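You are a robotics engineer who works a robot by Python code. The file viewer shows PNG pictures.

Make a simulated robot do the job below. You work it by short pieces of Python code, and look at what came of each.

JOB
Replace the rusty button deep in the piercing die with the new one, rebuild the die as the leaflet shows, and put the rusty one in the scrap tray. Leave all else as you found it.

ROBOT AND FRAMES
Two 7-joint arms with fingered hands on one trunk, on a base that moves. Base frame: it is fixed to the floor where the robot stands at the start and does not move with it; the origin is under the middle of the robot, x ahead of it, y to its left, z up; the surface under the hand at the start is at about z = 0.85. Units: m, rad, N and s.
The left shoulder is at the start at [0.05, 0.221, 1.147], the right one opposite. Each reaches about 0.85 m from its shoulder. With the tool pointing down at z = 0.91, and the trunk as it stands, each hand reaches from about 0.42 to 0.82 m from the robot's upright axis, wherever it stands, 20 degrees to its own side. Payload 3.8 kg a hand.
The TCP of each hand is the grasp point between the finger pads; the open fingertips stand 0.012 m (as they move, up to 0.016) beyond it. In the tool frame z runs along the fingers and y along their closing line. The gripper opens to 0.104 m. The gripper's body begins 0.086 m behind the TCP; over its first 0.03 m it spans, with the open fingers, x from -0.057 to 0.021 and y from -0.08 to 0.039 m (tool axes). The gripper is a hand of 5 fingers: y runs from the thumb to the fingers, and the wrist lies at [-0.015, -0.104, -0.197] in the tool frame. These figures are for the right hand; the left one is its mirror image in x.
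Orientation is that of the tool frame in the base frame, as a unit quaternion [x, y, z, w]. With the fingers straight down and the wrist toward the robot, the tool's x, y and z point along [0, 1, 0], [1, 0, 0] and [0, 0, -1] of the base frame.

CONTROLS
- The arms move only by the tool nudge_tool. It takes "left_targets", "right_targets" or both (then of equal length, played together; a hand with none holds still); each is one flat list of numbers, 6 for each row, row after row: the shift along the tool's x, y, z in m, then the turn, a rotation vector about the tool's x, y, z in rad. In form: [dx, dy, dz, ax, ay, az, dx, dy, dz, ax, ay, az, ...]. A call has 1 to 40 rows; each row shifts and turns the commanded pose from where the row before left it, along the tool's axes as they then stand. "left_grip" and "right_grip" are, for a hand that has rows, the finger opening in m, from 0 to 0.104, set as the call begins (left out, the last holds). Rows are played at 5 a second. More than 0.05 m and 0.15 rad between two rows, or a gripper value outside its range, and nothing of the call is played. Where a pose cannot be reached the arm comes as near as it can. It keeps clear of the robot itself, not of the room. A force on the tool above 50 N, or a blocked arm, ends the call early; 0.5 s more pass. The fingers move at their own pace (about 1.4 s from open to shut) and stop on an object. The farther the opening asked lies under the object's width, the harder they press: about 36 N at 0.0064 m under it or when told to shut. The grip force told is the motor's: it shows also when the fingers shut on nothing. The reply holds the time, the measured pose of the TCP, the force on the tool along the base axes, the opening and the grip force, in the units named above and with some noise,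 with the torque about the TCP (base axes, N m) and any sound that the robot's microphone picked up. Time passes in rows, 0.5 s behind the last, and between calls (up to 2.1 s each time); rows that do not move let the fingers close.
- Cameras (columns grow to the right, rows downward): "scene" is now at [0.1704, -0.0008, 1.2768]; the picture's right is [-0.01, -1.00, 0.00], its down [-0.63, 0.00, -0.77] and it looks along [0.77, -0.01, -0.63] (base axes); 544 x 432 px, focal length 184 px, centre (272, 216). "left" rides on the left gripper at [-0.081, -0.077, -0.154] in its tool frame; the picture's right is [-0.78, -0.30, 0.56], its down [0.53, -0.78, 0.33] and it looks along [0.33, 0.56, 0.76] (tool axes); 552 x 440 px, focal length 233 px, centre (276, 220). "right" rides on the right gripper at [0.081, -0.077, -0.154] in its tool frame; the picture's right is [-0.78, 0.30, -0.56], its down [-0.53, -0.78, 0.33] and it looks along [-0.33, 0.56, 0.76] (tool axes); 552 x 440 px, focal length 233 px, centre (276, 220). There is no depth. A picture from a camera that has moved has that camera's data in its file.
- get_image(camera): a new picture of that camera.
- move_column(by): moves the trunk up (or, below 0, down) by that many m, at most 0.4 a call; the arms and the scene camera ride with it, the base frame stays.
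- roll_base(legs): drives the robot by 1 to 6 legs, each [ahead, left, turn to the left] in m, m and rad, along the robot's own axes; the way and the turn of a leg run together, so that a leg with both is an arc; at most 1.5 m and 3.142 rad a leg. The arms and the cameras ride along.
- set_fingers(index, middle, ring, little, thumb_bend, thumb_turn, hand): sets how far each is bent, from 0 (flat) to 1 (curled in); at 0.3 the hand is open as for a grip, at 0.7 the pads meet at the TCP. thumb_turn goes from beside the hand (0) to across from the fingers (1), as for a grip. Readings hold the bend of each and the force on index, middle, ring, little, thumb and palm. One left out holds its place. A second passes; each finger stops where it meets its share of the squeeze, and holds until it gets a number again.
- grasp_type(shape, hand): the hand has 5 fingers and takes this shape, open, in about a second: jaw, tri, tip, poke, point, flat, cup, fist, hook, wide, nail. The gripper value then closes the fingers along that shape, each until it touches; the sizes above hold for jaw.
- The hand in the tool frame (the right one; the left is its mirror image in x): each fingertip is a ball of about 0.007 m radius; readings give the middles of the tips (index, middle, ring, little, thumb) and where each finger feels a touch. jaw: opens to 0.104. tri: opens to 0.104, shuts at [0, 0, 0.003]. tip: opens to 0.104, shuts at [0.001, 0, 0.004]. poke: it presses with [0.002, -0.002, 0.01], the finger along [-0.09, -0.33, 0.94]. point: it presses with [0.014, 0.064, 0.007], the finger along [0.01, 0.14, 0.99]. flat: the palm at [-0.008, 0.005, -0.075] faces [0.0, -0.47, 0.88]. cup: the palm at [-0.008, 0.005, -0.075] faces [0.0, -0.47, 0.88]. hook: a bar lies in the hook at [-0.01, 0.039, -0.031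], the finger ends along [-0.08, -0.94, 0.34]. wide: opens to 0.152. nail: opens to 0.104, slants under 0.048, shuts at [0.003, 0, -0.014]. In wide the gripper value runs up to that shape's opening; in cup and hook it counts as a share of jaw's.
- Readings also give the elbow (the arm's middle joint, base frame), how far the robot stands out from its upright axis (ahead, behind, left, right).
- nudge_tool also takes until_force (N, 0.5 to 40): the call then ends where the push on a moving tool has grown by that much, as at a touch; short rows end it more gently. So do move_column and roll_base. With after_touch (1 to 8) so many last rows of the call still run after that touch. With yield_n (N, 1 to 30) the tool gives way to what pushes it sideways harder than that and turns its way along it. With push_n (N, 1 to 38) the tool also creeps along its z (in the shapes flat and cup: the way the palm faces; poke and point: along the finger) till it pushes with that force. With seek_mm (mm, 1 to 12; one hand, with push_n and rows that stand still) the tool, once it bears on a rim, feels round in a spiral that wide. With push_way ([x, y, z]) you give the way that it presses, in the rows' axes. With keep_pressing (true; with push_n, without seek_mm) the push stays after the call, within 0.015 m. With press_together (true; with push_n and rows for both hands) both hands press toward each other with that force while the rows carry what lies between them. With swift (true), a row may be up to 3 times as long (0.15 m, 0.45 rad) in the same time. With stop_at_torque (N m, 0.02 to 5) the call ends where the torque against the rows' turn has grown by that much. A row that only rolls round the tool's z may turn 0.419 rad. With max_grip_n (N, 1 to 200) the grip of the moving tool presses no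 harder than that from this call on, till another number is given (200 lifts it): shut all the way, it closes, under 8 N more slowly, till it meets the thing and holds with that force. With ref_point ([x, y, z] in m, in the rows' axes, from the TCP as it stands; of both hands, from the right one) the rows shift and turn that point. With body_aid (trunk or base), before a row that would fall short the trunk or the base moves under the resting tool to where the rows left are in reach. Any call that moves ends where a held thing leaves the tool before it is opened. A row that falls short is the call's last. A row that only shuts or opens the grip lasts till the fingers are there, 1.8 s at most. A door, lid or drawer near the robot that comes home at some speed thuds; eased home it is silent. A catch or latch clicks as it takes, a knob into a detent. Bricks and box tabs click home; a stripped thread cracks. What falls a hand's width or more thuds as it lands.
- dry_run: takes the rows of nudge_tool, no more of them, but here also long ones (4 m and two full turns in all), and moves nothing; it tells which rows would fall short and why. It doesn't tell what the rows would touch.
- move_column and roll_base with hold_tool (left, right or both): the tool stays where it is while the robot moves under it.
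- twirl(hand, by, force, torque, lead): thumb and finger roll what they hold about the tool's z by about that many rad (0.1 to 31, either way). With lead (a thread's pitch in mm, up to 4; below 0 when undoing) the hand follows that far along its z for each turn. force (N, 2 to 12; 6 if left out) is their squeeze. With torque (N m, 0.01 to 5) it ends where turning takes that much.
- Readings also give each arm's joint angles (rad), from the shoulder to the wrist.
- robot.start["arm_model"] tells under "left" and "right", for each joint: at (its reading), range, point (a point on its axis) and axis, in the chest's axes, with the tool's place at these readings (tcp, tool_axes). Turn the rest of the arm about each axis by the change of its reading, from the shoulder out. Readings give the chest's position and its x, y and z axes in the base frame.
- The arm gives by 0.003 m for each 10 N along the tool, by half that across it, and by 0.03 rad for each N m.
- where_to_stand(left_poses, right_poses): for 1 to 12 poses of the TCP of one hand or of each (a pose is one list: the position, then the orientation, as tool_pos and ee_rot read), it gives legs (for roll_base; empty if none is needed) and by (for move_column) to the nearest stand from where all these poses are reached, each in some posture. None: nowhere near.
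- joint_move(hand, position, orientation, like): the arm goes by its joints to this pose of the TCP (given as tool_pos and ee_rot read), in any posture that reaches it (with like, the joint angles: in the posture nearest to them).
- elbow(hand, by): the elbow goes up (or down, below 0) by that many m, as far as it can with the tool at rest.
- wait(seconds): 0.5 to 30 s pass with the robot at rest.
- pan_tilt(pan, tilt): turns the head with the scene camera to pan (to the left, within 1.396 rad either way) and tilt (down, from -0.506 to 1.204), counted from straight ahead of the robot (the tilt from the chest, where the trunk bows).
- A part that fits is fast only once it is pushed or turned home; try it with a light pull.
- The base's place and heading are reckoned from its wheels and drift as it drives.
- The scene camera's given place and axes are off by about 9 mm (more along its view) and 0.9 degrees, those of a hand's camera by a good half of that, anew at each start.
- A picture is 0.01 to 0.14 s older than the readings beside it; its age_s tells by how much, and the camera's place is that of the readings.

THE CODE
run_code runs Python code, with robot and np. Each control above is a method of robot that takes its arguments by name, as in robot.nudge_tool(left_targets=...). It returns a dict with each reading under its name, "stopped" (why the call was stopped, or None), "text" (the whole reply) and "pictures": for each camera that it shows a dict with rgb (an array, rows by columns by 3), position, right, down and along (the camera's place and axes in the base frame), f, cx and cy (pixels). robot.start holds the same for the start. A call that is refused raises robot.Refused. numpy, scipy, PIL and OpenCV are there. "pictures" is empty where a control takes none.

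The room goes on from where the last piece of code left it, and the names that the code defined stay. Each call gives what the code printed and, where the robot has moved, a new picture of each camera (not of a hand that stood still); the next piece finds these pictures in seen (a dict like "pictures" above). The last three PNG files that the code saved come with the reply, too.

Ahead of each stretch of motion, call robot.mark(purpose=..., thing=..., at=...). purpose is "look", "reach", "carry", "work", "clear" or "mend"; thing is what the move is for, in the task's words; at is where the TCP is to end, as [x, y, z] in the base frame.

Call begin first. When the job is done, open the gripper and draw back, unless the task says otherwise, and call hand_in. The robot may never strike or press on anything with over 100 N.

Request:
begin()

```text
The code runs in /workdir/runs/start0.
time_s: 0.0
left_tool_pos: [0.5091, 0.2855, 1.0111]
left_ee_rot: [0.707, 0.707, 0.0, 0.0]
left_force: [0.1, 0.8, -0.3]
left_wrist_torque: [-0.02, 0.0, -0.04]
left_width: 0.1036
left_gripper_force: 0.0
left_shape: jaw
left_bend: [0.3, 0.3, 0.3, 0.3, 0.3, 0.97]
left_finger forces: [0.1, 0.1, 0.0, 0.0, 0.0, 0.1]
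left_fingertips: [[-0.0057, 0.0574, 0.0033], [0.0103, 0.0598, 0.0044], [0.0281, 0.0597, -0.0005], [0.0421, 0.0576, -0.02], [-0.0003, -0.0591, 0.0019]]
left_joint angles: [0.721, 0.691, -0.087, 2.072, 0.707, -1.838, 0.389]
left_elbow: [0.1973, 0.4039, 0.9723]
right_tool_pos: [0.5133, -0.1589, 1.094]
right_ee_rot: [0.707, 0.707, 0.0, 0.0]
right_force: [-0.2, -0.5, -1.2]
right_wrist_torque: [0.02, -0.02, -0.02]
right_width: 0.1033
right_gripper_force: 0.0
right_shape: jaw
right_bend: [0.3, 0.3, 0.3, 0.3, 0.3, 0.97]
right_finger forces: [0.0, 0.0, 0.0, 0.1, 0.0, 0.0]
right_fingertips: [[0.0065, 0.0582, 0.0032], [-0.0113, 0.0586, 0.0044], [-0.0281, 0.0589, 0.0002], [-0.0431, 0.0568, -0.0187], [0.0002, -0.059, 0.0017]]
right_joint angles: [1.62, 0.867, -1.026, 1.988, -2.009, 1.696, -2.178]
right_elbow: [0.2557, -0.4246, 1.1441]
trunk travel left (down, up): [-0.225, 0.231]
robot x, y, heading: [-0.0001, 0.0021, -0.001]
stands out: [0.589, 0.32, 0.481, 0.503]
chest position: [0.0109, 0.0002, 1.1518]
chest axes: [[0.99, 0.0, -0.1411], [0.0, 1.0, 0.0], [0.1411, 0.0, 0.99]]
head pan, tilt: [-0.007, 0.543]
at 0 s; pictures: scene, right, left
```

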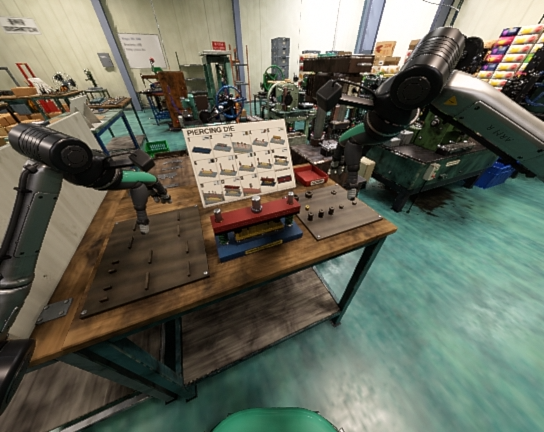

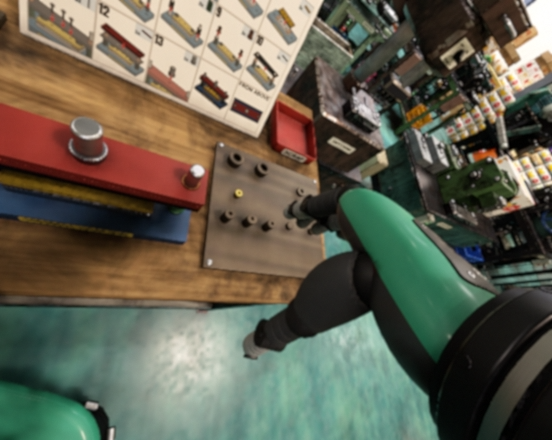

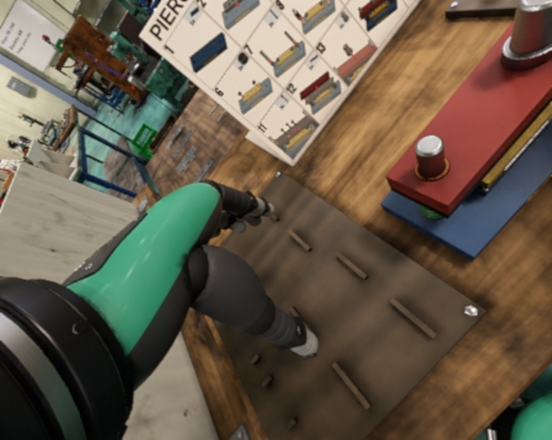

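```python
import cv2, os, json
from PIL import Image
print(robot.start.keys())
P=robot.start['pictures']
for k,v in P.items():
    print(k,{a:(b if a!='rgb' else b.shape) for a,b in v.items()})
def crop(pic,x0,y0,x1,y1,s,name):
    im=pic['rgb'] if isinstance(pic,dict) else pic
    im=np.asarray(im)[y0:y1,x0:x1]
    im=cv2.resize(im,None,fx=s,fy=s,interpolation=cv2.INTER_CUBIC)
    Image.fromarray(im).save(name)
crop(P['scene'],170,110,310,215,8,'a.png')
crop(P['scene'],190,160,400,280,6,'b.png')
crop(P['right'],0,0,350,300,4,'c.png')
print(robot.start['arm_model'])
print(os.getcwd(), os.listdir('.'))
```

```text
dict_keys(['stopped', 'text', 'time_s', 'left_tool_pos', 'left_ee_rot', 'left_force', 'left_wrist_torque', 'left_width', 'left_gripper_force', 'left_shape', 'left_bend', 'left_finger forces', 'left_fingertips', 'left_joint angles', 'left_elbow', 'right_tool_pos', 'right_ee_rot', 'right_force', 'right_wrist_torque', 'right_width', 'right_gripper_force', 'right_shape', 'right_bend', 'right_finger forces', 'right_fingertips', 'right_joint angles', 'right_elbow', 'trunk travel left (down, up)', 'robot x, y, heading', 'stands out', 'chest position', 'chest axes', 'head pan, tilt', 'pictures', 'arm_model'])
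scene {'position': array([ 1.7040e-01, -8.0000e-04,  1.2768e+00]), 'right': array([-0.0069, -1.    ,  0.001 ]), 'down': array([-0.6321,  0.0036, -0.7749]), 'along': array([ 0.7749, -0.0059, -0.6321]), 'f': 184.0, 'cx': 272.0, 'cy': 216.0, 'age_s': 0.023, 'rgb': (432, 544, 3)}
right {'position': array([ 0.4349, -0.077 ,  1.2486]), 'right': array([ 0.2949, -0.7764,  0.5569]), 'down': array([-0.7773, -0.5339, -0.3328]), 'along': array([ 0.5558, -0.3346, -0.761 ]), 'f': 233.0, 'cx': 276.0, 'cy': 220.0, 'age_s': 0.025, 'rgb': (440, 552, 3)}
left {'position': array([0.4323, 0.2048, 1.1656]), 'right': array([-0.2965, -0.7754, -0.5576]), 'down': array([-0.7762,  0.5357, -0.3322]), 'along': array([ 0.5563,  0.3343, -0.7607]), 'f': 233.0, 'cx': 276.0, 'cy': 220.0, 'age_s': 0.025, 'rgb': (440, 552, 3)}
{'left': {'at': [0.72117, 0.69098, -0.08814, 2.07171, 0.70756, -1.83696, 0.38851], 'range': [[-1.15192, 2.96706], [-0.40143, 2.56563], [-2.56563, 2.56563], [0.03491, 2.51327], [-2.86234, 2.86234], [-2.00713, 2.00713], [-3.00197, 3.00197]], 'point': [[0.0397, 0.1521, 0.0002], [0.0397, 0.2211, 0.0002], [0.0843, 0.2769, -0.0505], [0.2115, 0.4052, -0.1505], [0.2825, 0.3824, -0.0709], [0.3815, 0.3009, 0.1115], [0.4205, 0.3009, 0.0727]], 'axis': [[0.0, -1.0, 0.0], [0.7509, 0.0, 0.6605], [-0.509, -0.6373, 0.5786], [0.3532, -0.7677, -0.5348], [-0.4441, 0.3655, -0.818], [-0.2668, -0.9255, -0.2687], [-0.7084, -0.0008, 0.7059]], 'slides': [False, False, False, False, False, False, False], 'tcp': [0.5128, 0.286, -0.0691], 'tool_axes': [[-0.0007, 1.0, 0.0004], [0.99, 0.0007, 0.1409], [0.1409, 0.0005, -0.99]]}, 'right': {'at': [1.61949, 0.8676, -1.02625, 1.98776, -2.00818, 1.69646, -2.17765], 'range': [[-1.15192, 2.96706], [-0.40143, 2.56563], [-2.56563, 2.56563], [0.03491, 2.51327], [-2.86234, 2.86234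], [-2.00713, 2.00713], [-3.00197, 3.00197]], 'point': [[0.0397, -0.1521, 0.0002], [0.0397, -0.2211, 0.0002], [0.0963, -0.2879, 0.003], [0.2468, -0.4275, 0.0257], [0.3044, -0.356, 0.0845], [0.3738, -0.1743, 0.1937], [0.4127, -0.1743, 0.1548]], 'axis': [[0.0, -1.0, 0.0], [0.0489, 0.0, -0.9988], [0.6459, -0.7628, 0.0316], [-0.4365, -0.335, 0.835], [0.311, 0.8147, 0.4894], [-0.5799, 0.5707, -0.5814], [0.7081, 0.0001, -0.7061]], 'slides': [False, False, False, False, False, False, False], 'tcp': [0.5049, -0.1593, 0.0131], 'tool_axes': [[0.0003, 1.0, 0.0004], [0.9901, -0.0004, 0.1406], [0.1406, 0.0004, -0.9901]]}}
/workdir/runs/start0 ['now.json', '.link', '.new', 'a.png', '.mark', 'c.png', '.shown', 'printed.txt', 'pics', 'b.png']
at 0 s; pictures: a.png, b.png, c.png
```

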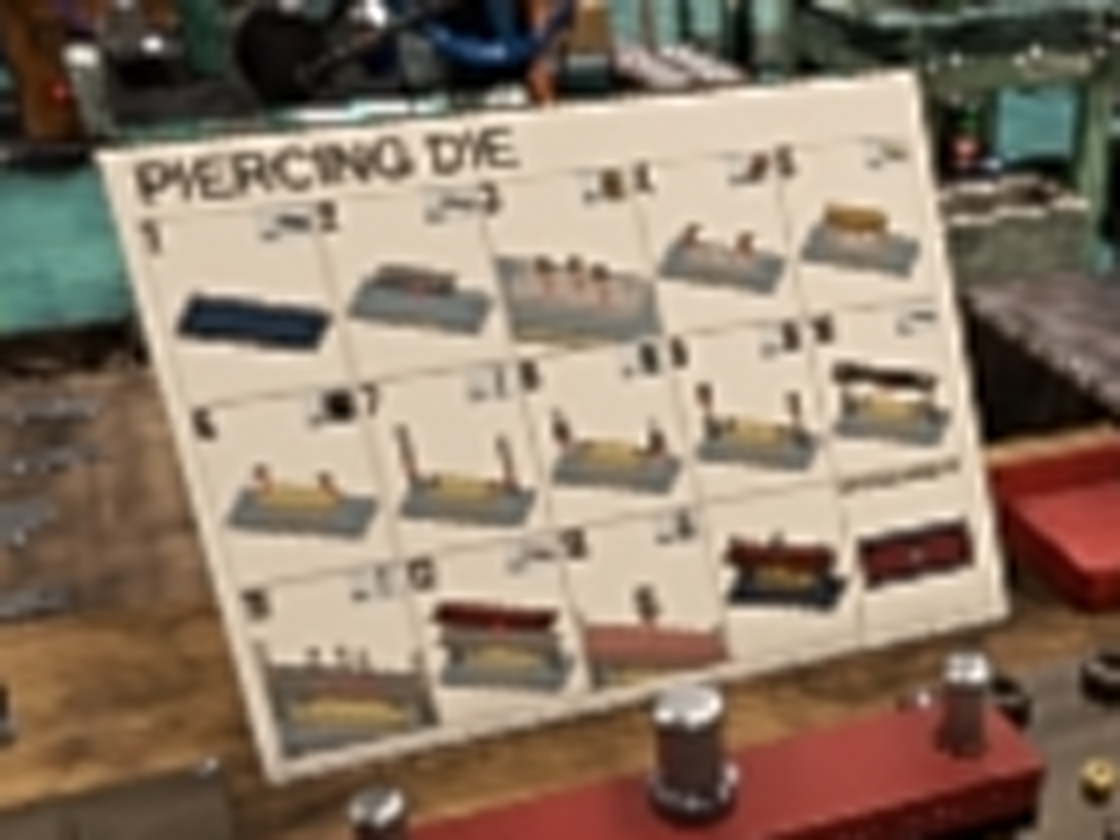

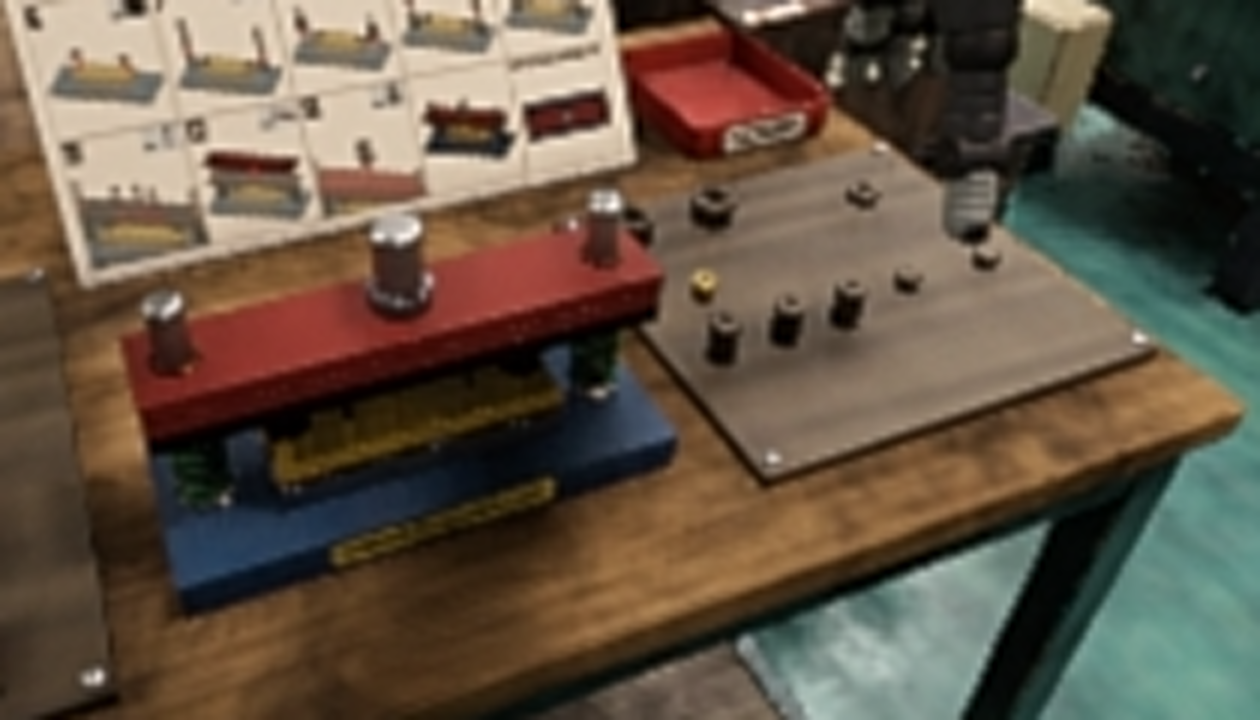

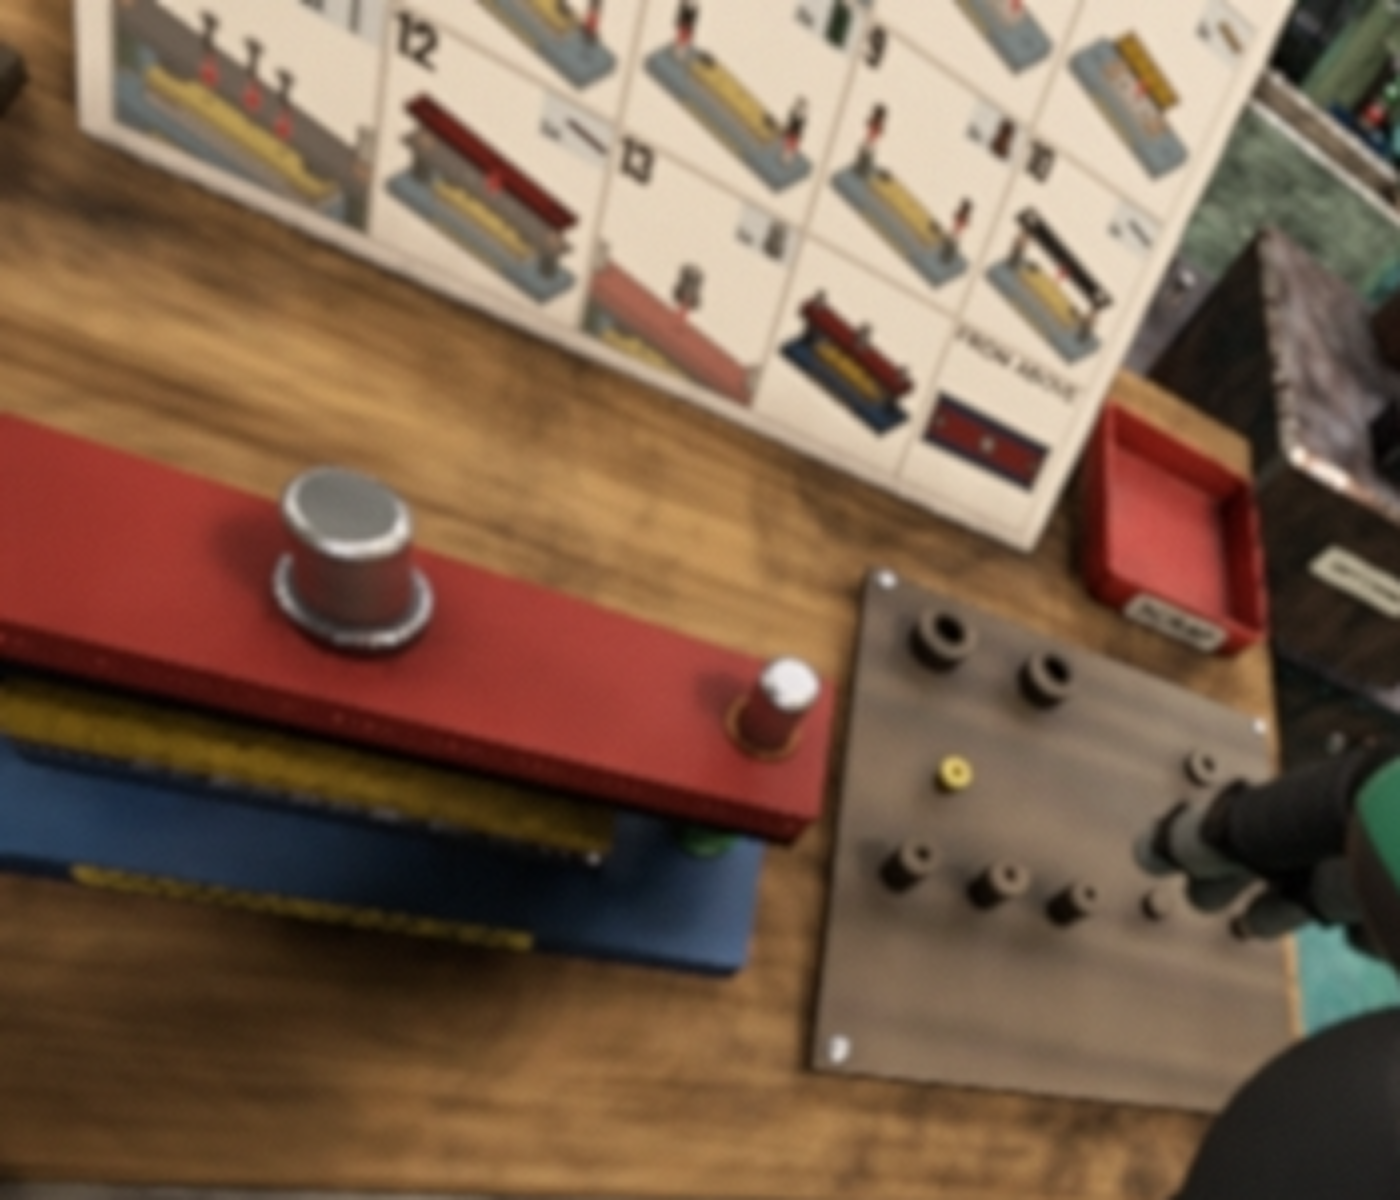

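```python
import time
def getpic(cam,n=1):
    ims=[];p=None
    for i in range(n):
        r=robot.get_image(camera=cam)
        p=r['pictures'][cam]
        ims.append(p['rgb'].astype(np.float32))
    q=dict(p); q['rgb']=np.clip(np.mean(ims,0),0,255).astype(np.uint8); q['f32']=np.mean(ims,0)
    return q
t=time.time()
r=robot.get_image(camera='left'); print(r['text']); print(r.keys())
L0=getpic('left',6); R0=getpic('right',6); S0=getpic('scene',6)
print(time.time()-t)
crop(L0,130,0,552,280,3.5,'a.png')
crop(L0,180,150,500,440,4,'b.png')
crop(S0,60,180,230,330,8,'c.png')
```

```text
taken
dict_keys(['stopped', 'text', 'taken', 'pictures'])
8.980406284332275
at 0 s; pictures: a.png, b.png, c.png
```

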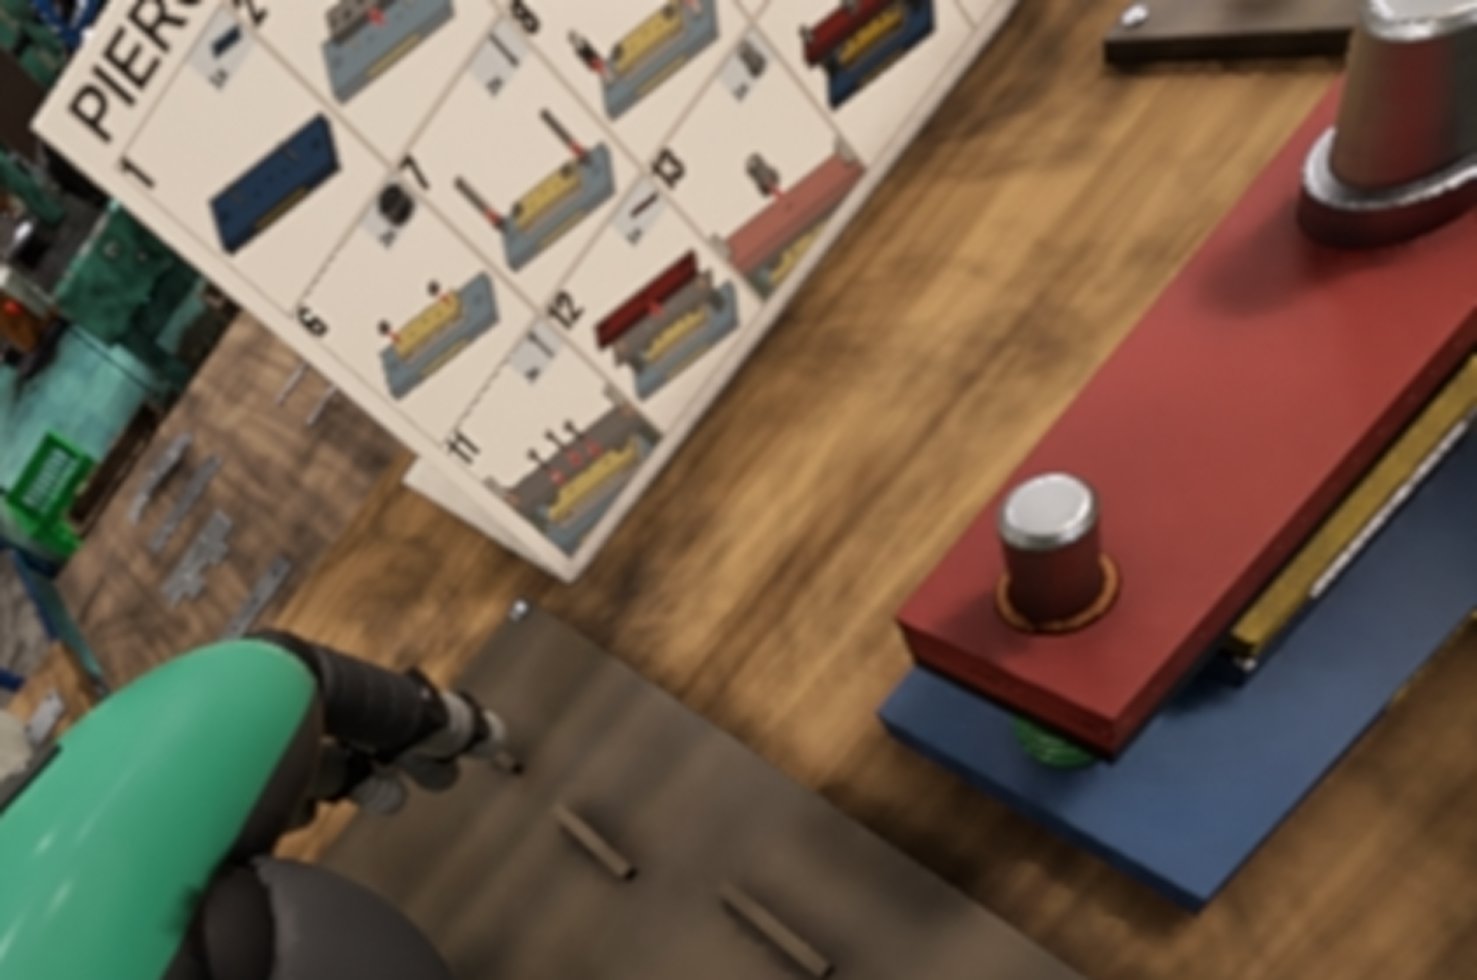

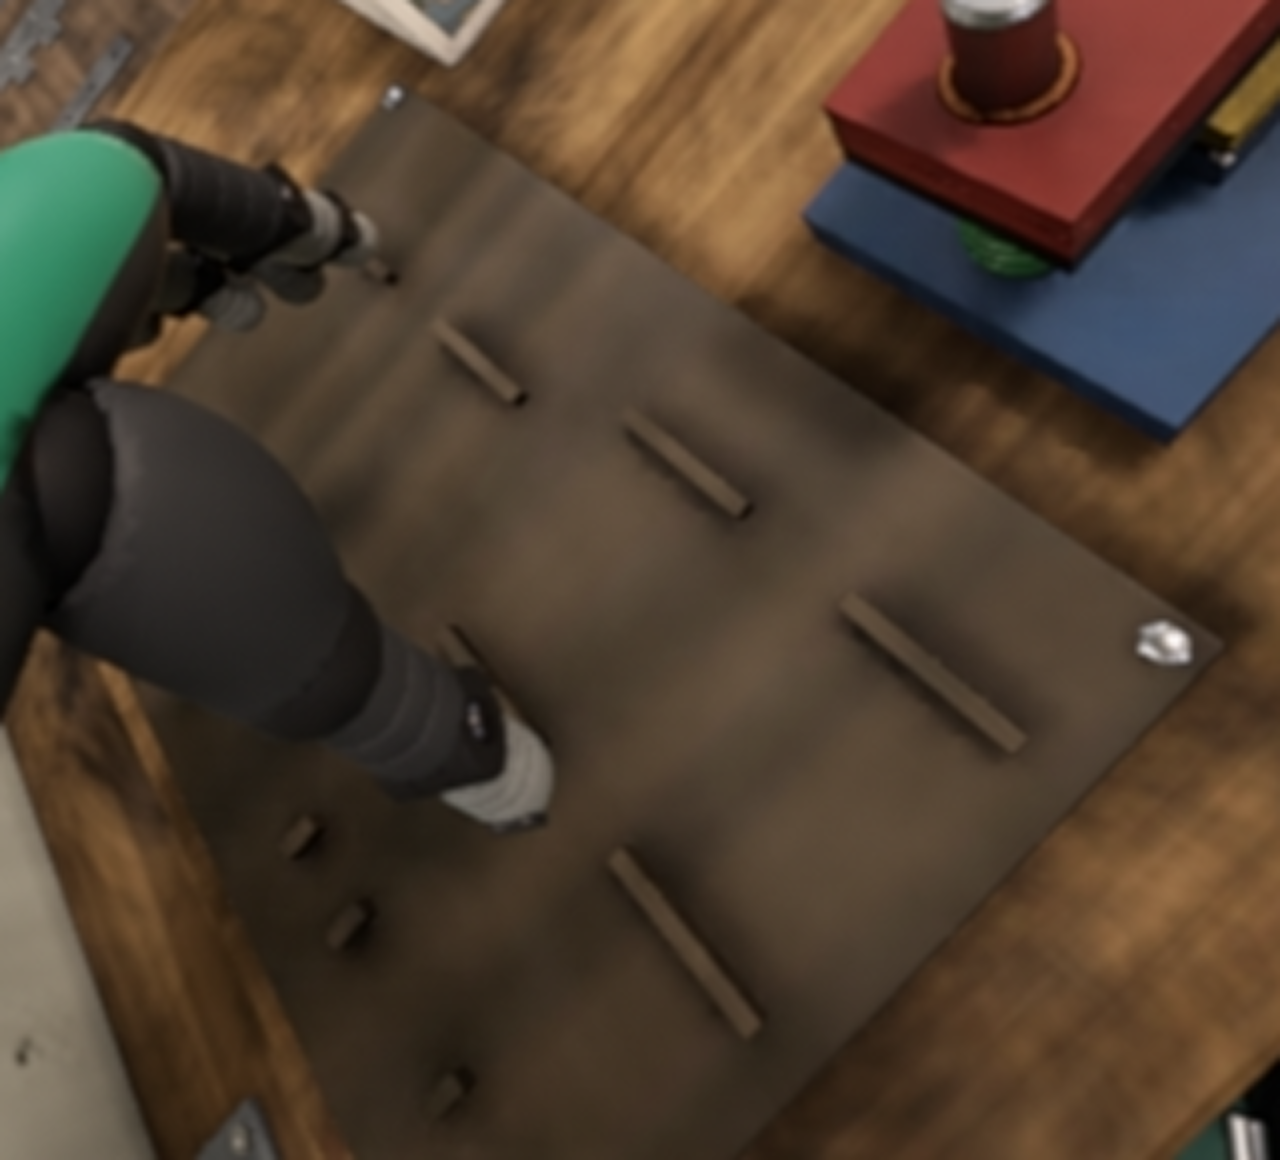

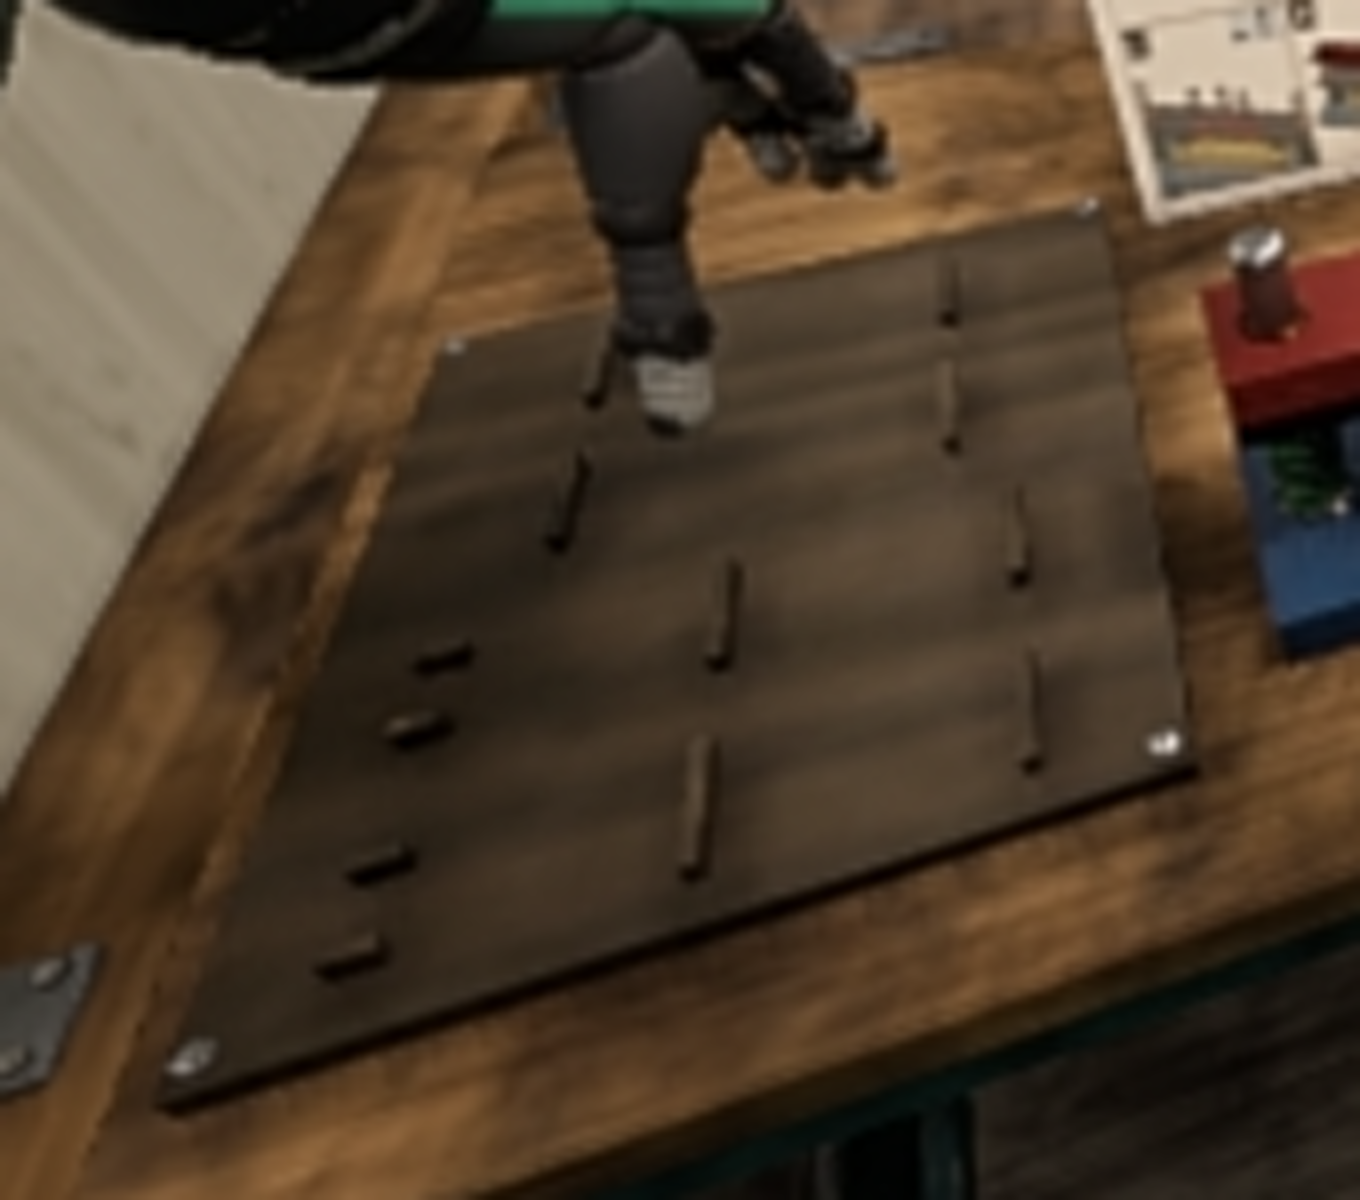

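```python
from scipy.spatial.transform import Rotation as Rot
from scipy.optimize import least_squares
np.set_printoptions(precision=4,suppress=True,linewidth=160)
def ray(p,u,v):
    d=p['along']+p['right']*(u-p['cx'])/p['f']+p['down']*(v-p['cy'])/p['f']
    return np.array(p['position']),d/np.linalg.norm(d)
def onz(p,u,v,z):
    o,d=ray(p,u,v); return o+d*(z-o[2])/d[2]
def proj(p,X):
    X=np.atleast_2d(X)-p['position']
    z=X@p['along']
    return np.stack([p['cx']+p['f']*(X@p['right'])/z,p['cy']+p['f']*(X@p['down'])/z],-1)
def tri(obs):
    A=np.zeros((3,3));b=np.zeros(3)
    for p,u,v in obs:
        o,d=ray(p,u,v);M=np.eye(3)-np.outer(d,d);A+=M;b+=M@o
    X=np.linalg.solve(A,b)
    return X,[np.round(proj(p,X)[0]-[u,v],1) for p,u,v in obs]
def c2(x0,y0,s):
    return lambda a,b:(x0+(a+.5)/s,y0+(b+.5)/s)
Sb=c2(190,160,6); Rc=c2(0,0,4); La=c2(130,0,3.5); Lb=c2(180,150,4); Sc=c2(60,180,8); Sa=c2(170,110,8)
pts={
'shank top':[(S0,*Sb(396,231)),(R0,*Rc(347,510))],
'postR top':[(S0,*Sb(604,200)),(R0,*Rc(789,682))],
'postL top':[(S0,*Sb(163,303)),(L0,*La(1047,510))],
'red FL':[(S0,*Sb(143,411)),(L0,*La(1116,718))],
'red BL':[(S0,*Sb(122,340)),(L0,*La(897,619))],
'red FR':[(S0,*Sb(663,275)),(R0,*Rc(812,818))],
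'blue FL':[(S0,*Sb(182,592)),(L0,*La(1200,900))],
'blue FR':[(S0,*Sb(678,436)),(R0,*Rc(742,964))],
'Rb FL screw':[(S0,*Sb(771,458)),(R0,*Rc(838,1048))],
'Rb BL screw':[(S0,*Sb(572,224)),(R0,*Rc(885,579)),(L0,*La(1134,15))],
'Rb BR screw':[(S0,*Sb(880,149)),(R0,*Rc(1259,724))],
'new':[(S0,*Sb(704,279)),(R0,*Rc(956,771))],
'Lb FR screw':[(S0,*Sc(1163,742)),(L0,*Lb(1163,642))],
'Lb BR screw':[(S0,*Sc(1088,206)),(L0,*Lb(393,96))],
'leaf BL':[(S0,*Sa(272,783)),(L0,*La(571,583)),(R0,*Rc(80,130))],
'leaf BR':[(S0,*Sa(1010,615)),(R0,*Rc(1030,549))],
'leaf TL':[(S0,*Sa(95,153)),(L0,*La(30,123))],
}
for k,o in pts.items(): print(k,*tri(o))
print(onz(S0,*Sc(190,1057),0.86),onz(S0,*Sc(456,346),0.86),onz(S0,*Sb(1138,338),0.86))
print('table front',onz(S0,*Sb(1243,408),0.85),onz(S0,*Sc(1360,880),0.85),onz(S0,*Sc(500,1190),0.85))
print('tray',onz(S0,*Sb(722,100),0.855))
```

```text
shank top [0.5758 0.0378 1.0052] [array([0.1, 0.1]), array([-0.3, -0.6])]
postR top [ 0.6167 -0.0614  0.9939] [array([1.3, 0.5]), array([-2.1, -2.8])]
postL top [0.5444 0.1401 0.9851] [array([-1.1,  1.6]), array([ 0.6, -6.7])]
red FL [0.5084 0.1488 0.9541] [array([-2.2,  2. ]), array([ 2.3, -9. ])]
red BL [0.5633 0.1711 0.9488] [array([-1.4,  1.6]), array([ 0.8, -6. ])]
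red FR [ 0.5959 -0.0903  0.9654] [array([1.5, 0.3]), array([-2.4, -2.5])]
blue FL [0.4799 0.1434 0.8687] [array([-2.8,  2.1]), array([ 3. , -8.3])]
blue FR [ 0.5705 -0.1026  0.8833] [array([1.4, 0.2]), array([-2. , -1.9])]
Rb FL screw [ 0.5616 -0.1509  0.8768] [array([2. , 0.1]), array([-2.9, -2.3])]
Rb BL screw [ 0.807  -0.0641  0.8535] [array([0.7, 0.6]), array([-1.1, -1.1]), array([-0.5, -1.2])]
Rb BR screw [ 0.8852 -0.2995  0.8715] [array([ 1.7, -0.4]), array([-2.5, -1.4])]
new [ 0.7089 -0.1394  0.8801] [array([1.6, 0.2]), array([-2.1, -2.2])]
Lb FR screw [0.439  0.1742 0.8662] [array([-3.4,  1.9]), array([ 3.8, -8.6])]
Lb BR screw [0.7723 0.3061 0.8346] [array([-1.1,  1.1]), array([ 0.2, -3. ])]
leaf BL [0.7508 0.2688 0.8429] [array([-1.9,  0.5]), array([ 1.5, -2.2]), array([2.2, 0.8])]
leaf BR [ 0.9188 -0.1234  0.839 ] [array([0.8, 0.3]), array([-0.9, -1.4])]
leaf TL [0.8932 0.3265 1.1027] [array([-1.5, -1.5]), array([4.9, 1.3])]
[0.3517 0.4082 0.86  ] [0.6449 0.5244 0.86  ] [ 0.6768 -0.3901  0.86  ]
table front [ 0.6262 -0.4301  0.85  ] [0.4064 0.1002 0.85  ] [0.3218 0.3106 0.85  ]
tray [ 0.9915 -0.1956  0.855 ]
at 0 s; pictures: none, as the robot has not moved
```

```python
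def rectify(p,O,U,V,W,H):
    # O origin (top-left), U full width vector, V full height vector
    a,b=np.meshgrid((np.arange(W)+.5)/W,(np.arange(H)+.5)/H)
    X=O+a[...,None]*U+b[...,None]*V
    uv=proj(p,X.reshape(-1,3)).reshape(H,W,2).astype(np.float32)-0.5
    im=p.get('f32',p['rgb']).astype(np.float32)
    return np.clip(cv2.remap(im,uv[...,0],uv[...,1],cv2.INTER_LANCZOS4),0,255).astype(np.uint8)
BL=np.array([0.7508,0.2688,0.8429]);BR=np.array([0.9188,-0.1234,0.839]);TL=np.array([0.8932,0.3265,1.1027])
def sharpen(im,s=3,a=1.0):
    f=im.astype(np.float32); return np.clip(f+a*(f-cv2.GaussianBlur(f,(0,0),s)),0,255).astype(np.uint8)
Image.fromarray(sharpen(rectify(L0,TL,BR-BL,BL-TL,1500,1060),5)).save('a.png')
Image.fromarray(sharpen(rectify(R0,TL,BR-BL,BL-TL,1500,1060),6,1.5)).save('b.png')
Image.fromarray(sharpen(rectify(S0,TL,BR-BL,BL-TL,1500,1060),8,0.3)).save('c.png')
```

```text
at 0 s; pictures: a.png, b.png, c.png
```

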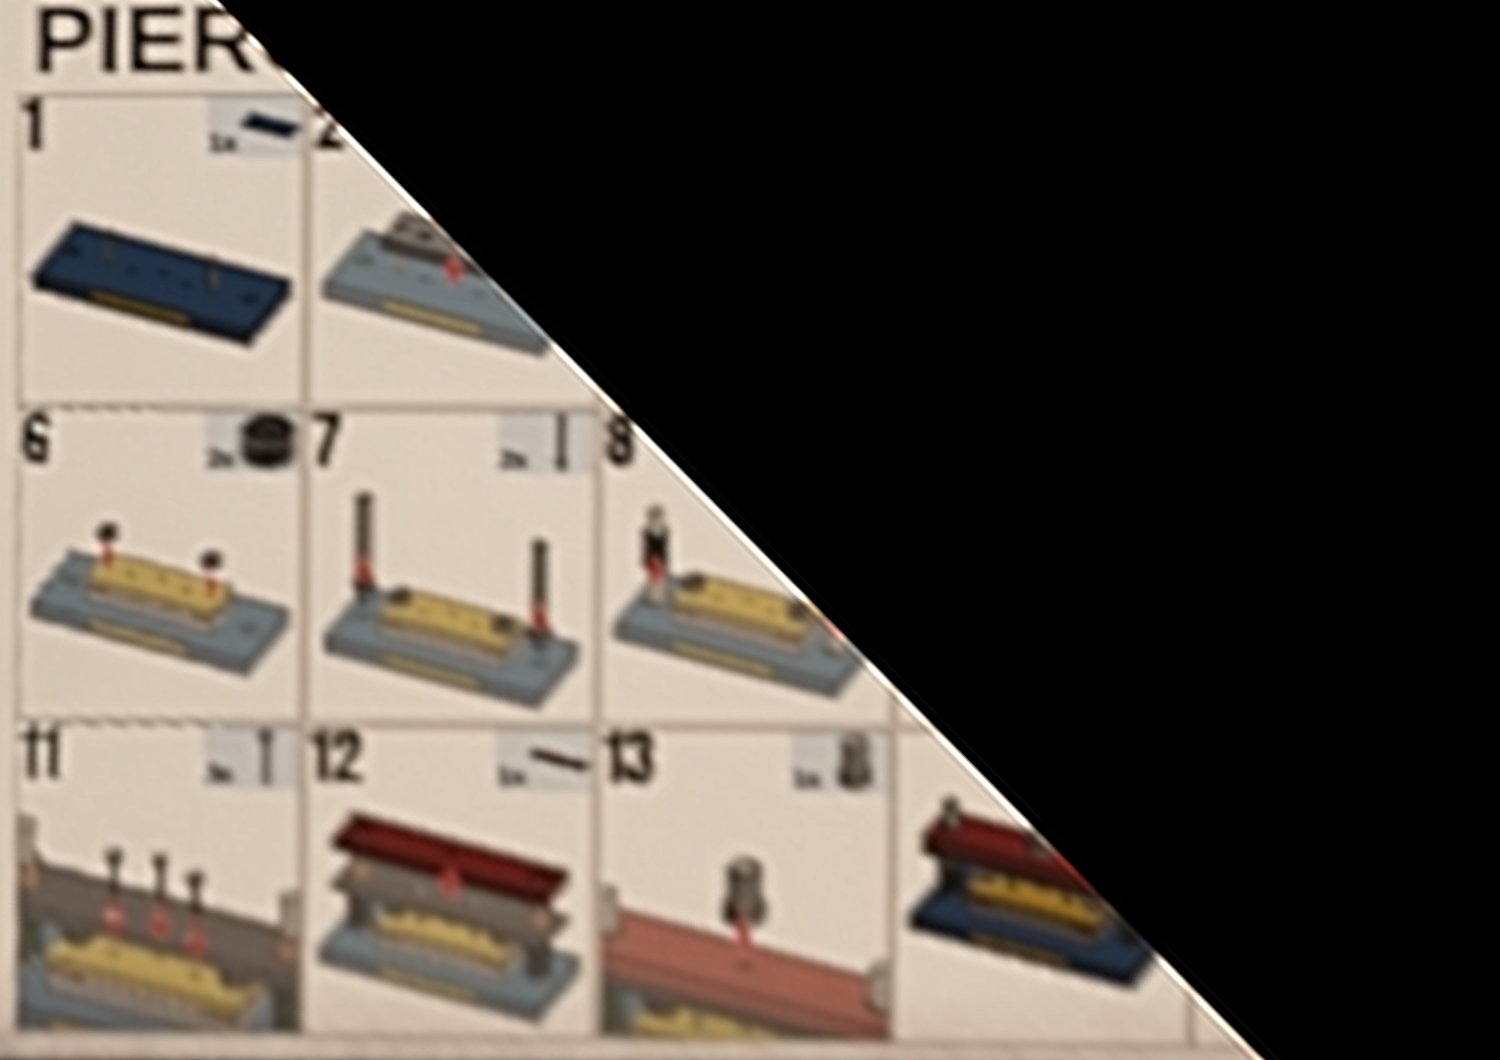

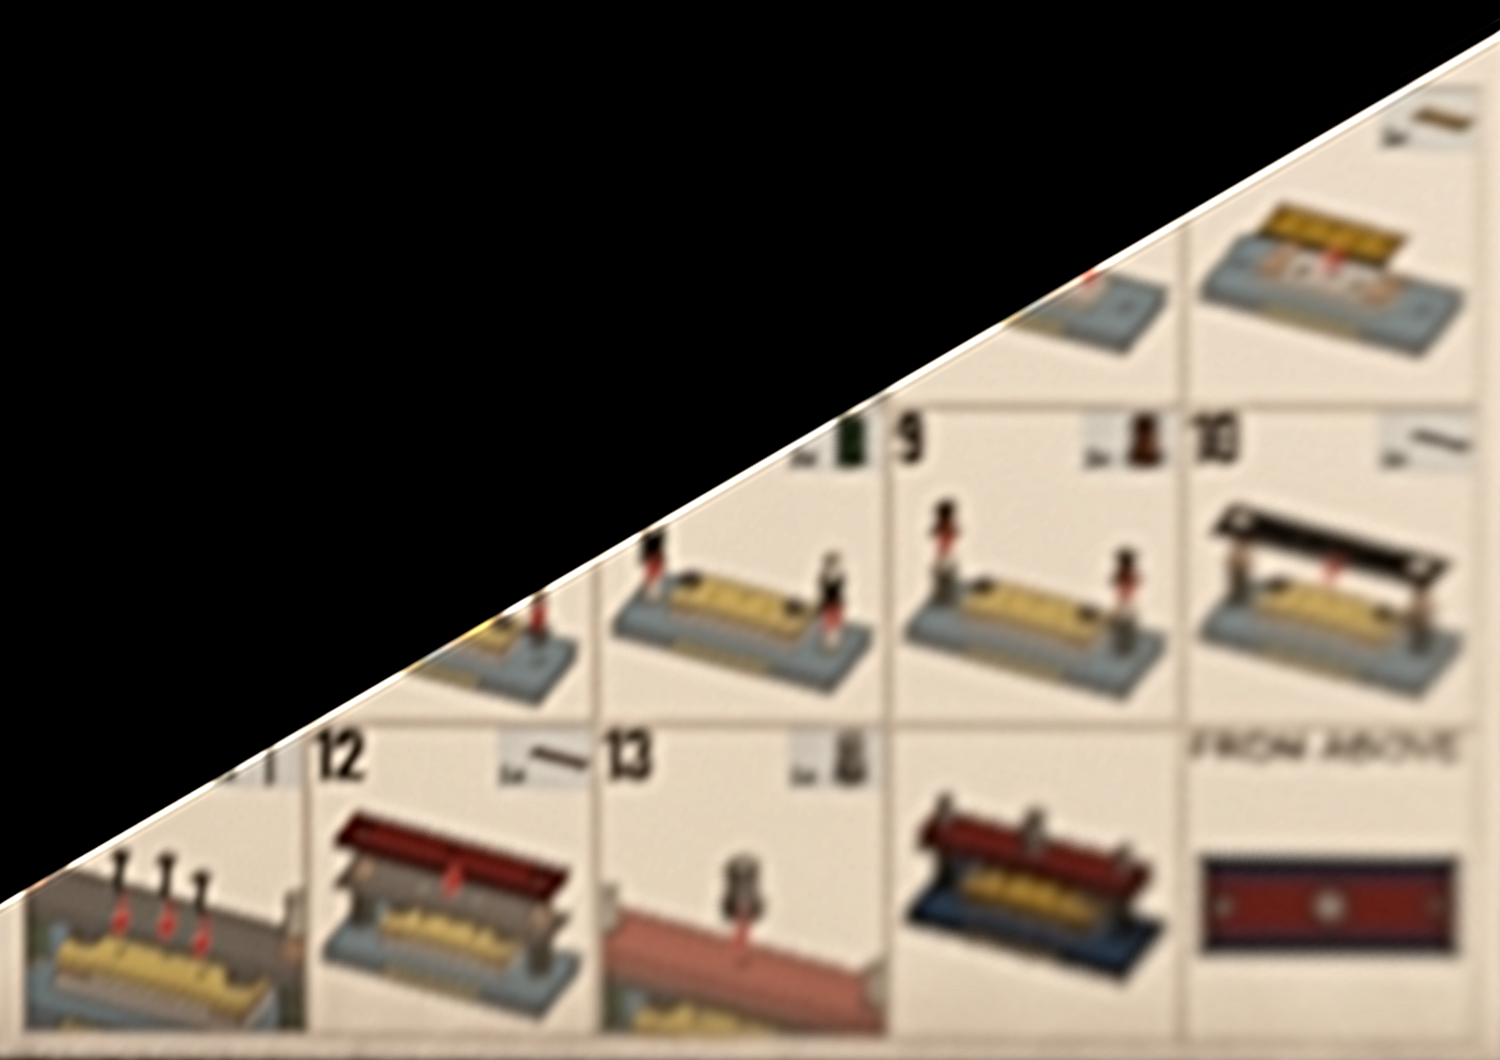

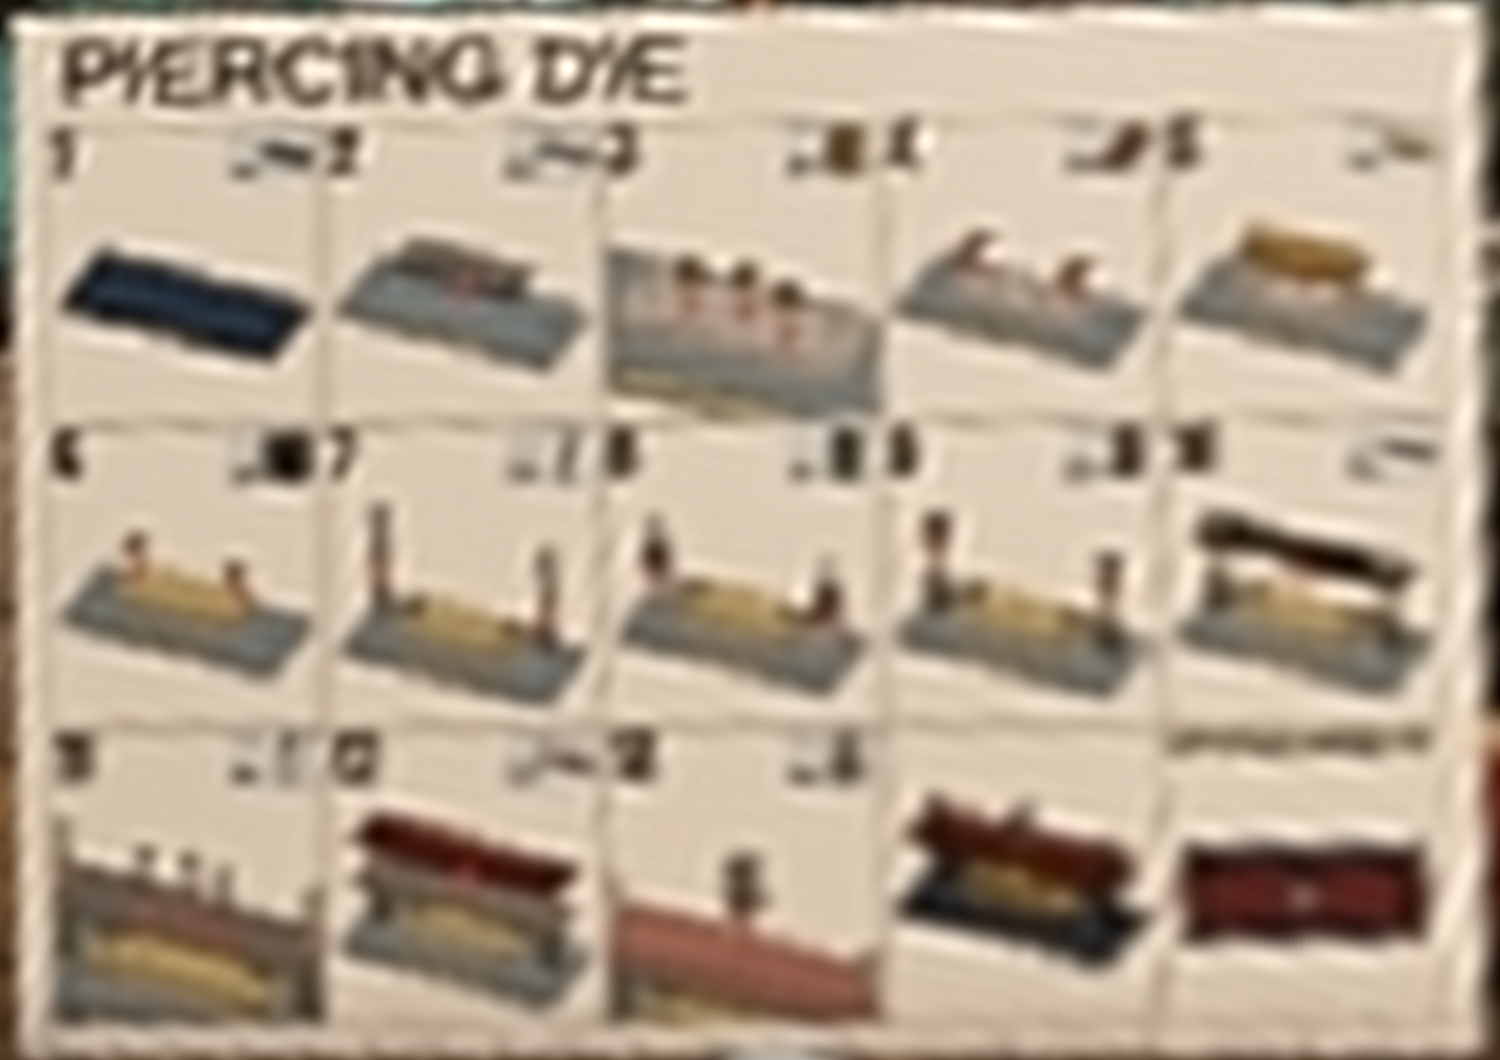

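```python
def adj(p,e):
    R=Rot.from_rotvec(e[3:6]).as_matrix()
    q=dict(p); q['position']=p['position']+e[:3]
    for k in ('right','down','along'): q[k]=R@p[k]
    return q
pts['Lb FL screw']=[(S0,*Sc(190,1057))]; pts['Lb BL screw']=[(S0,*Sc(456,346))]; pts['Rb FR screw']=[(S0,*Sb(1138,338))]
names=list(pts); cams=[S0,L0,R0]
X0=np.array([tri(pts[k])[0] if len(pts[k])>1 else onz(*pts[k][0],0.86) for k in names])
def res(x):
    E=x[:18].reshape(3,6); X=x[18:].reshape(-1,3); r=[]
    cc={id(c):adj(c,e) for c,e in zip(cams,E)}
    for k,Xk in zip(names,X):
        for p,u,v in pts[k]: r+=list((proj(cc[id(p)],Xk)[0]-[u,v])/0.5)
    for i,s in enumerate((1,.55,.55)): r+=list(E[i,:3]/(0.006*s))+list(E[i,3:]/(0.01*s))
    D=dict(zip(names,X))
    for grp in ([k for k in names if 'screw' in k],['red FL','red BL','red FR'],['blue FL','blue FR'],['postR top','postL top']):
        z=np.array([D[k][2] for k in grp]); r+=list((z-z.mean())/0.0005)
    return np.array(r)
s=least_squares(res,np.r_[np.zeros(18),X0.ravel()])
print(s.cost); print(s.x[:18].reshape(3,6))
D0=dict(zip(names,s.x[18:].reshape(-1,3)))
ang=lambda a,b:np.degrees(np.arctan2(*(D0[a]-D0[b])[1::-1]))
print(ang('postL top','postR top')-90,ang('blue FL','blue FR')-90,ang('Lb BR screw','Lb FR screw'),ang('Rb BL screw','Rb FL screw'),ang('Lb FL screw','Rb FR screw')-90)
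th=np.radians(21.0); Rz=lambda a:Rot.from_rotvec([0,0,a]).as_matrix()
c=(D0['postL top']+D0['postR top'])/2; c[2]=0
print(c, Rz(-th)@c)
for k in names: print(k,D0[k],Rz(-th)@(D0[k]-c))
S0c,L0c,R0c=[adj(p,e) for p,e in zip(cams,s.x[:18].reshape(3,6))]
zb=D0['Lb FR screw'][2]
for nm,(a,b) in dict(A1=(1032,705),A2=(698,805),B1=(1018,532),B2=(725,615),C1=(948,405),C2=(568,500),D1=(950,290),D2=(600,375),s1=(445,657),s2=(420,728),s3=(380,863),s4=(352,957)).items():
    print(nm,Rz(-th)@(onz(S0c,*Sc(a,b),zb+0.002)-c))
print('tray',Rz(-th)@(onz(S0c,*Sb(722,100),zb-0.01)-c))
print('front',Rz(-th)@(onz(S0c,*Sb(1243,408),zb-0.012)-c),Rz(-th)@(onz(S0c,*Sc(1360,880),zb-0.012)-c))
```

```text
13.514475717957502
[[-0.0172  0.0024  0.0097  0.0049 -0.0015 -0.0052]
 [ 0.0021 -0.006   0.0003 -0.0025 -0.002   0.0003]
 [ 0.0031  0.0053 -0.0033  0.0026  0.001   0.0023]]
21.328005026576506 21.94293303876063 21.389020126975325 21.732093246625535 21.68270346536677
[0.5752 0.0408 0.    ] [ 0.5516 -0.1681  0.    ]
shank top [0.5763 0.0419 1.0052] [0.0014 0.0006 1.0052]
postR top [ 0.6142 -0.0591  0.9958] [ 0.0006 -0.1072  0.9958]
postL top [0.5362 0.1406 0.9957] [-0.0006  0.1072  0.9957]
red FL [0.5032 0.1494 0.9614] [-0.0283  0.1272  0.9614]
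red BL [0.5536 0.1703 0.9614] [0.0262 0.1286 0.9614]
red FR [ 0.5979 -0.0882  0.9614] [-0.0251 -0.1286  0.9614]
blue FL [0.4766 0.144  0.8717] [-0.055   0.1317  0.8717]
blue FR [ 0.5753 -0.101   0.8717] [-0.0507 -0.1324  0.8717]
Rb FL screw [ 0.5661 -0.1515  0.8655] [-0.0774 -0.1763  0.8655]
Rb BL screw [ 0.7944 -0.0605  0.8655] [ 0.1683 -0.1731  0.8655]
Rb BR screw [ 0.8922 -0.3017  0.8655] [ 0.1732 -0.4333  0.8655]
new [ 0.71   -0.1378  0.8772] [ 0.0618 -0.215   0.8772]
Lb FR screw [0.4364 0.1747 0.8655] [-0.0816  0.1747  0.8655]
Lb BR screw [0.7381 0.2928 0.8655] [0.2424 0.1769 0.8655]
leaf BL [0.739  0.2641 0.8562] [0.2329 0.1497 0.8562]
leaf BR [ 0.8999 -0.118   0.8518] [ 0.2463 -0.2646  0.8518]
leaf TL [0.8648 0.316  1.1126] [0.369  0.1531 1.1126]
Lb FL screw [0.3401 0.4181 0.8655] [-0.0842  0.4365  0.8655]
Lb BL screw [0.6397 0.5358 0.8655] [0.2377 0.439  0.8655]
Rb FR screw [ 0.6619 -0.3912  0.8655] [-0.0739 -0.4343  0.8655]
A1 [-0.0515  0.214   0.8675]
A2 [-0.0515  0.3138  0.8675]
B1 [0.0313 0.2155 0.8675]
B2 [0.029  0.3138 0.8675]
C1 [0.1153 0.2397 0.8675]
C2 [0.1132 0.3759 0.8675]
D1 [0.1956 0.2387 0.8675]
D2 [0.19   0.3764 0.8675]
s1 [0.0449 0.4021 0.8675]
s2 [0.0146 0.4028 0.8675]
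s3 [-0.0373  0.402   0.8675]
s4 [-0.069   0.4015  0.8675]
tray [ 0.3032 -0.3741  0.8555]
front [-0.1349 -0.4555  0.8535] [-0.1458  0.1249  0.8535]
at 0 s; pictures: none, as the robot has not moved
```

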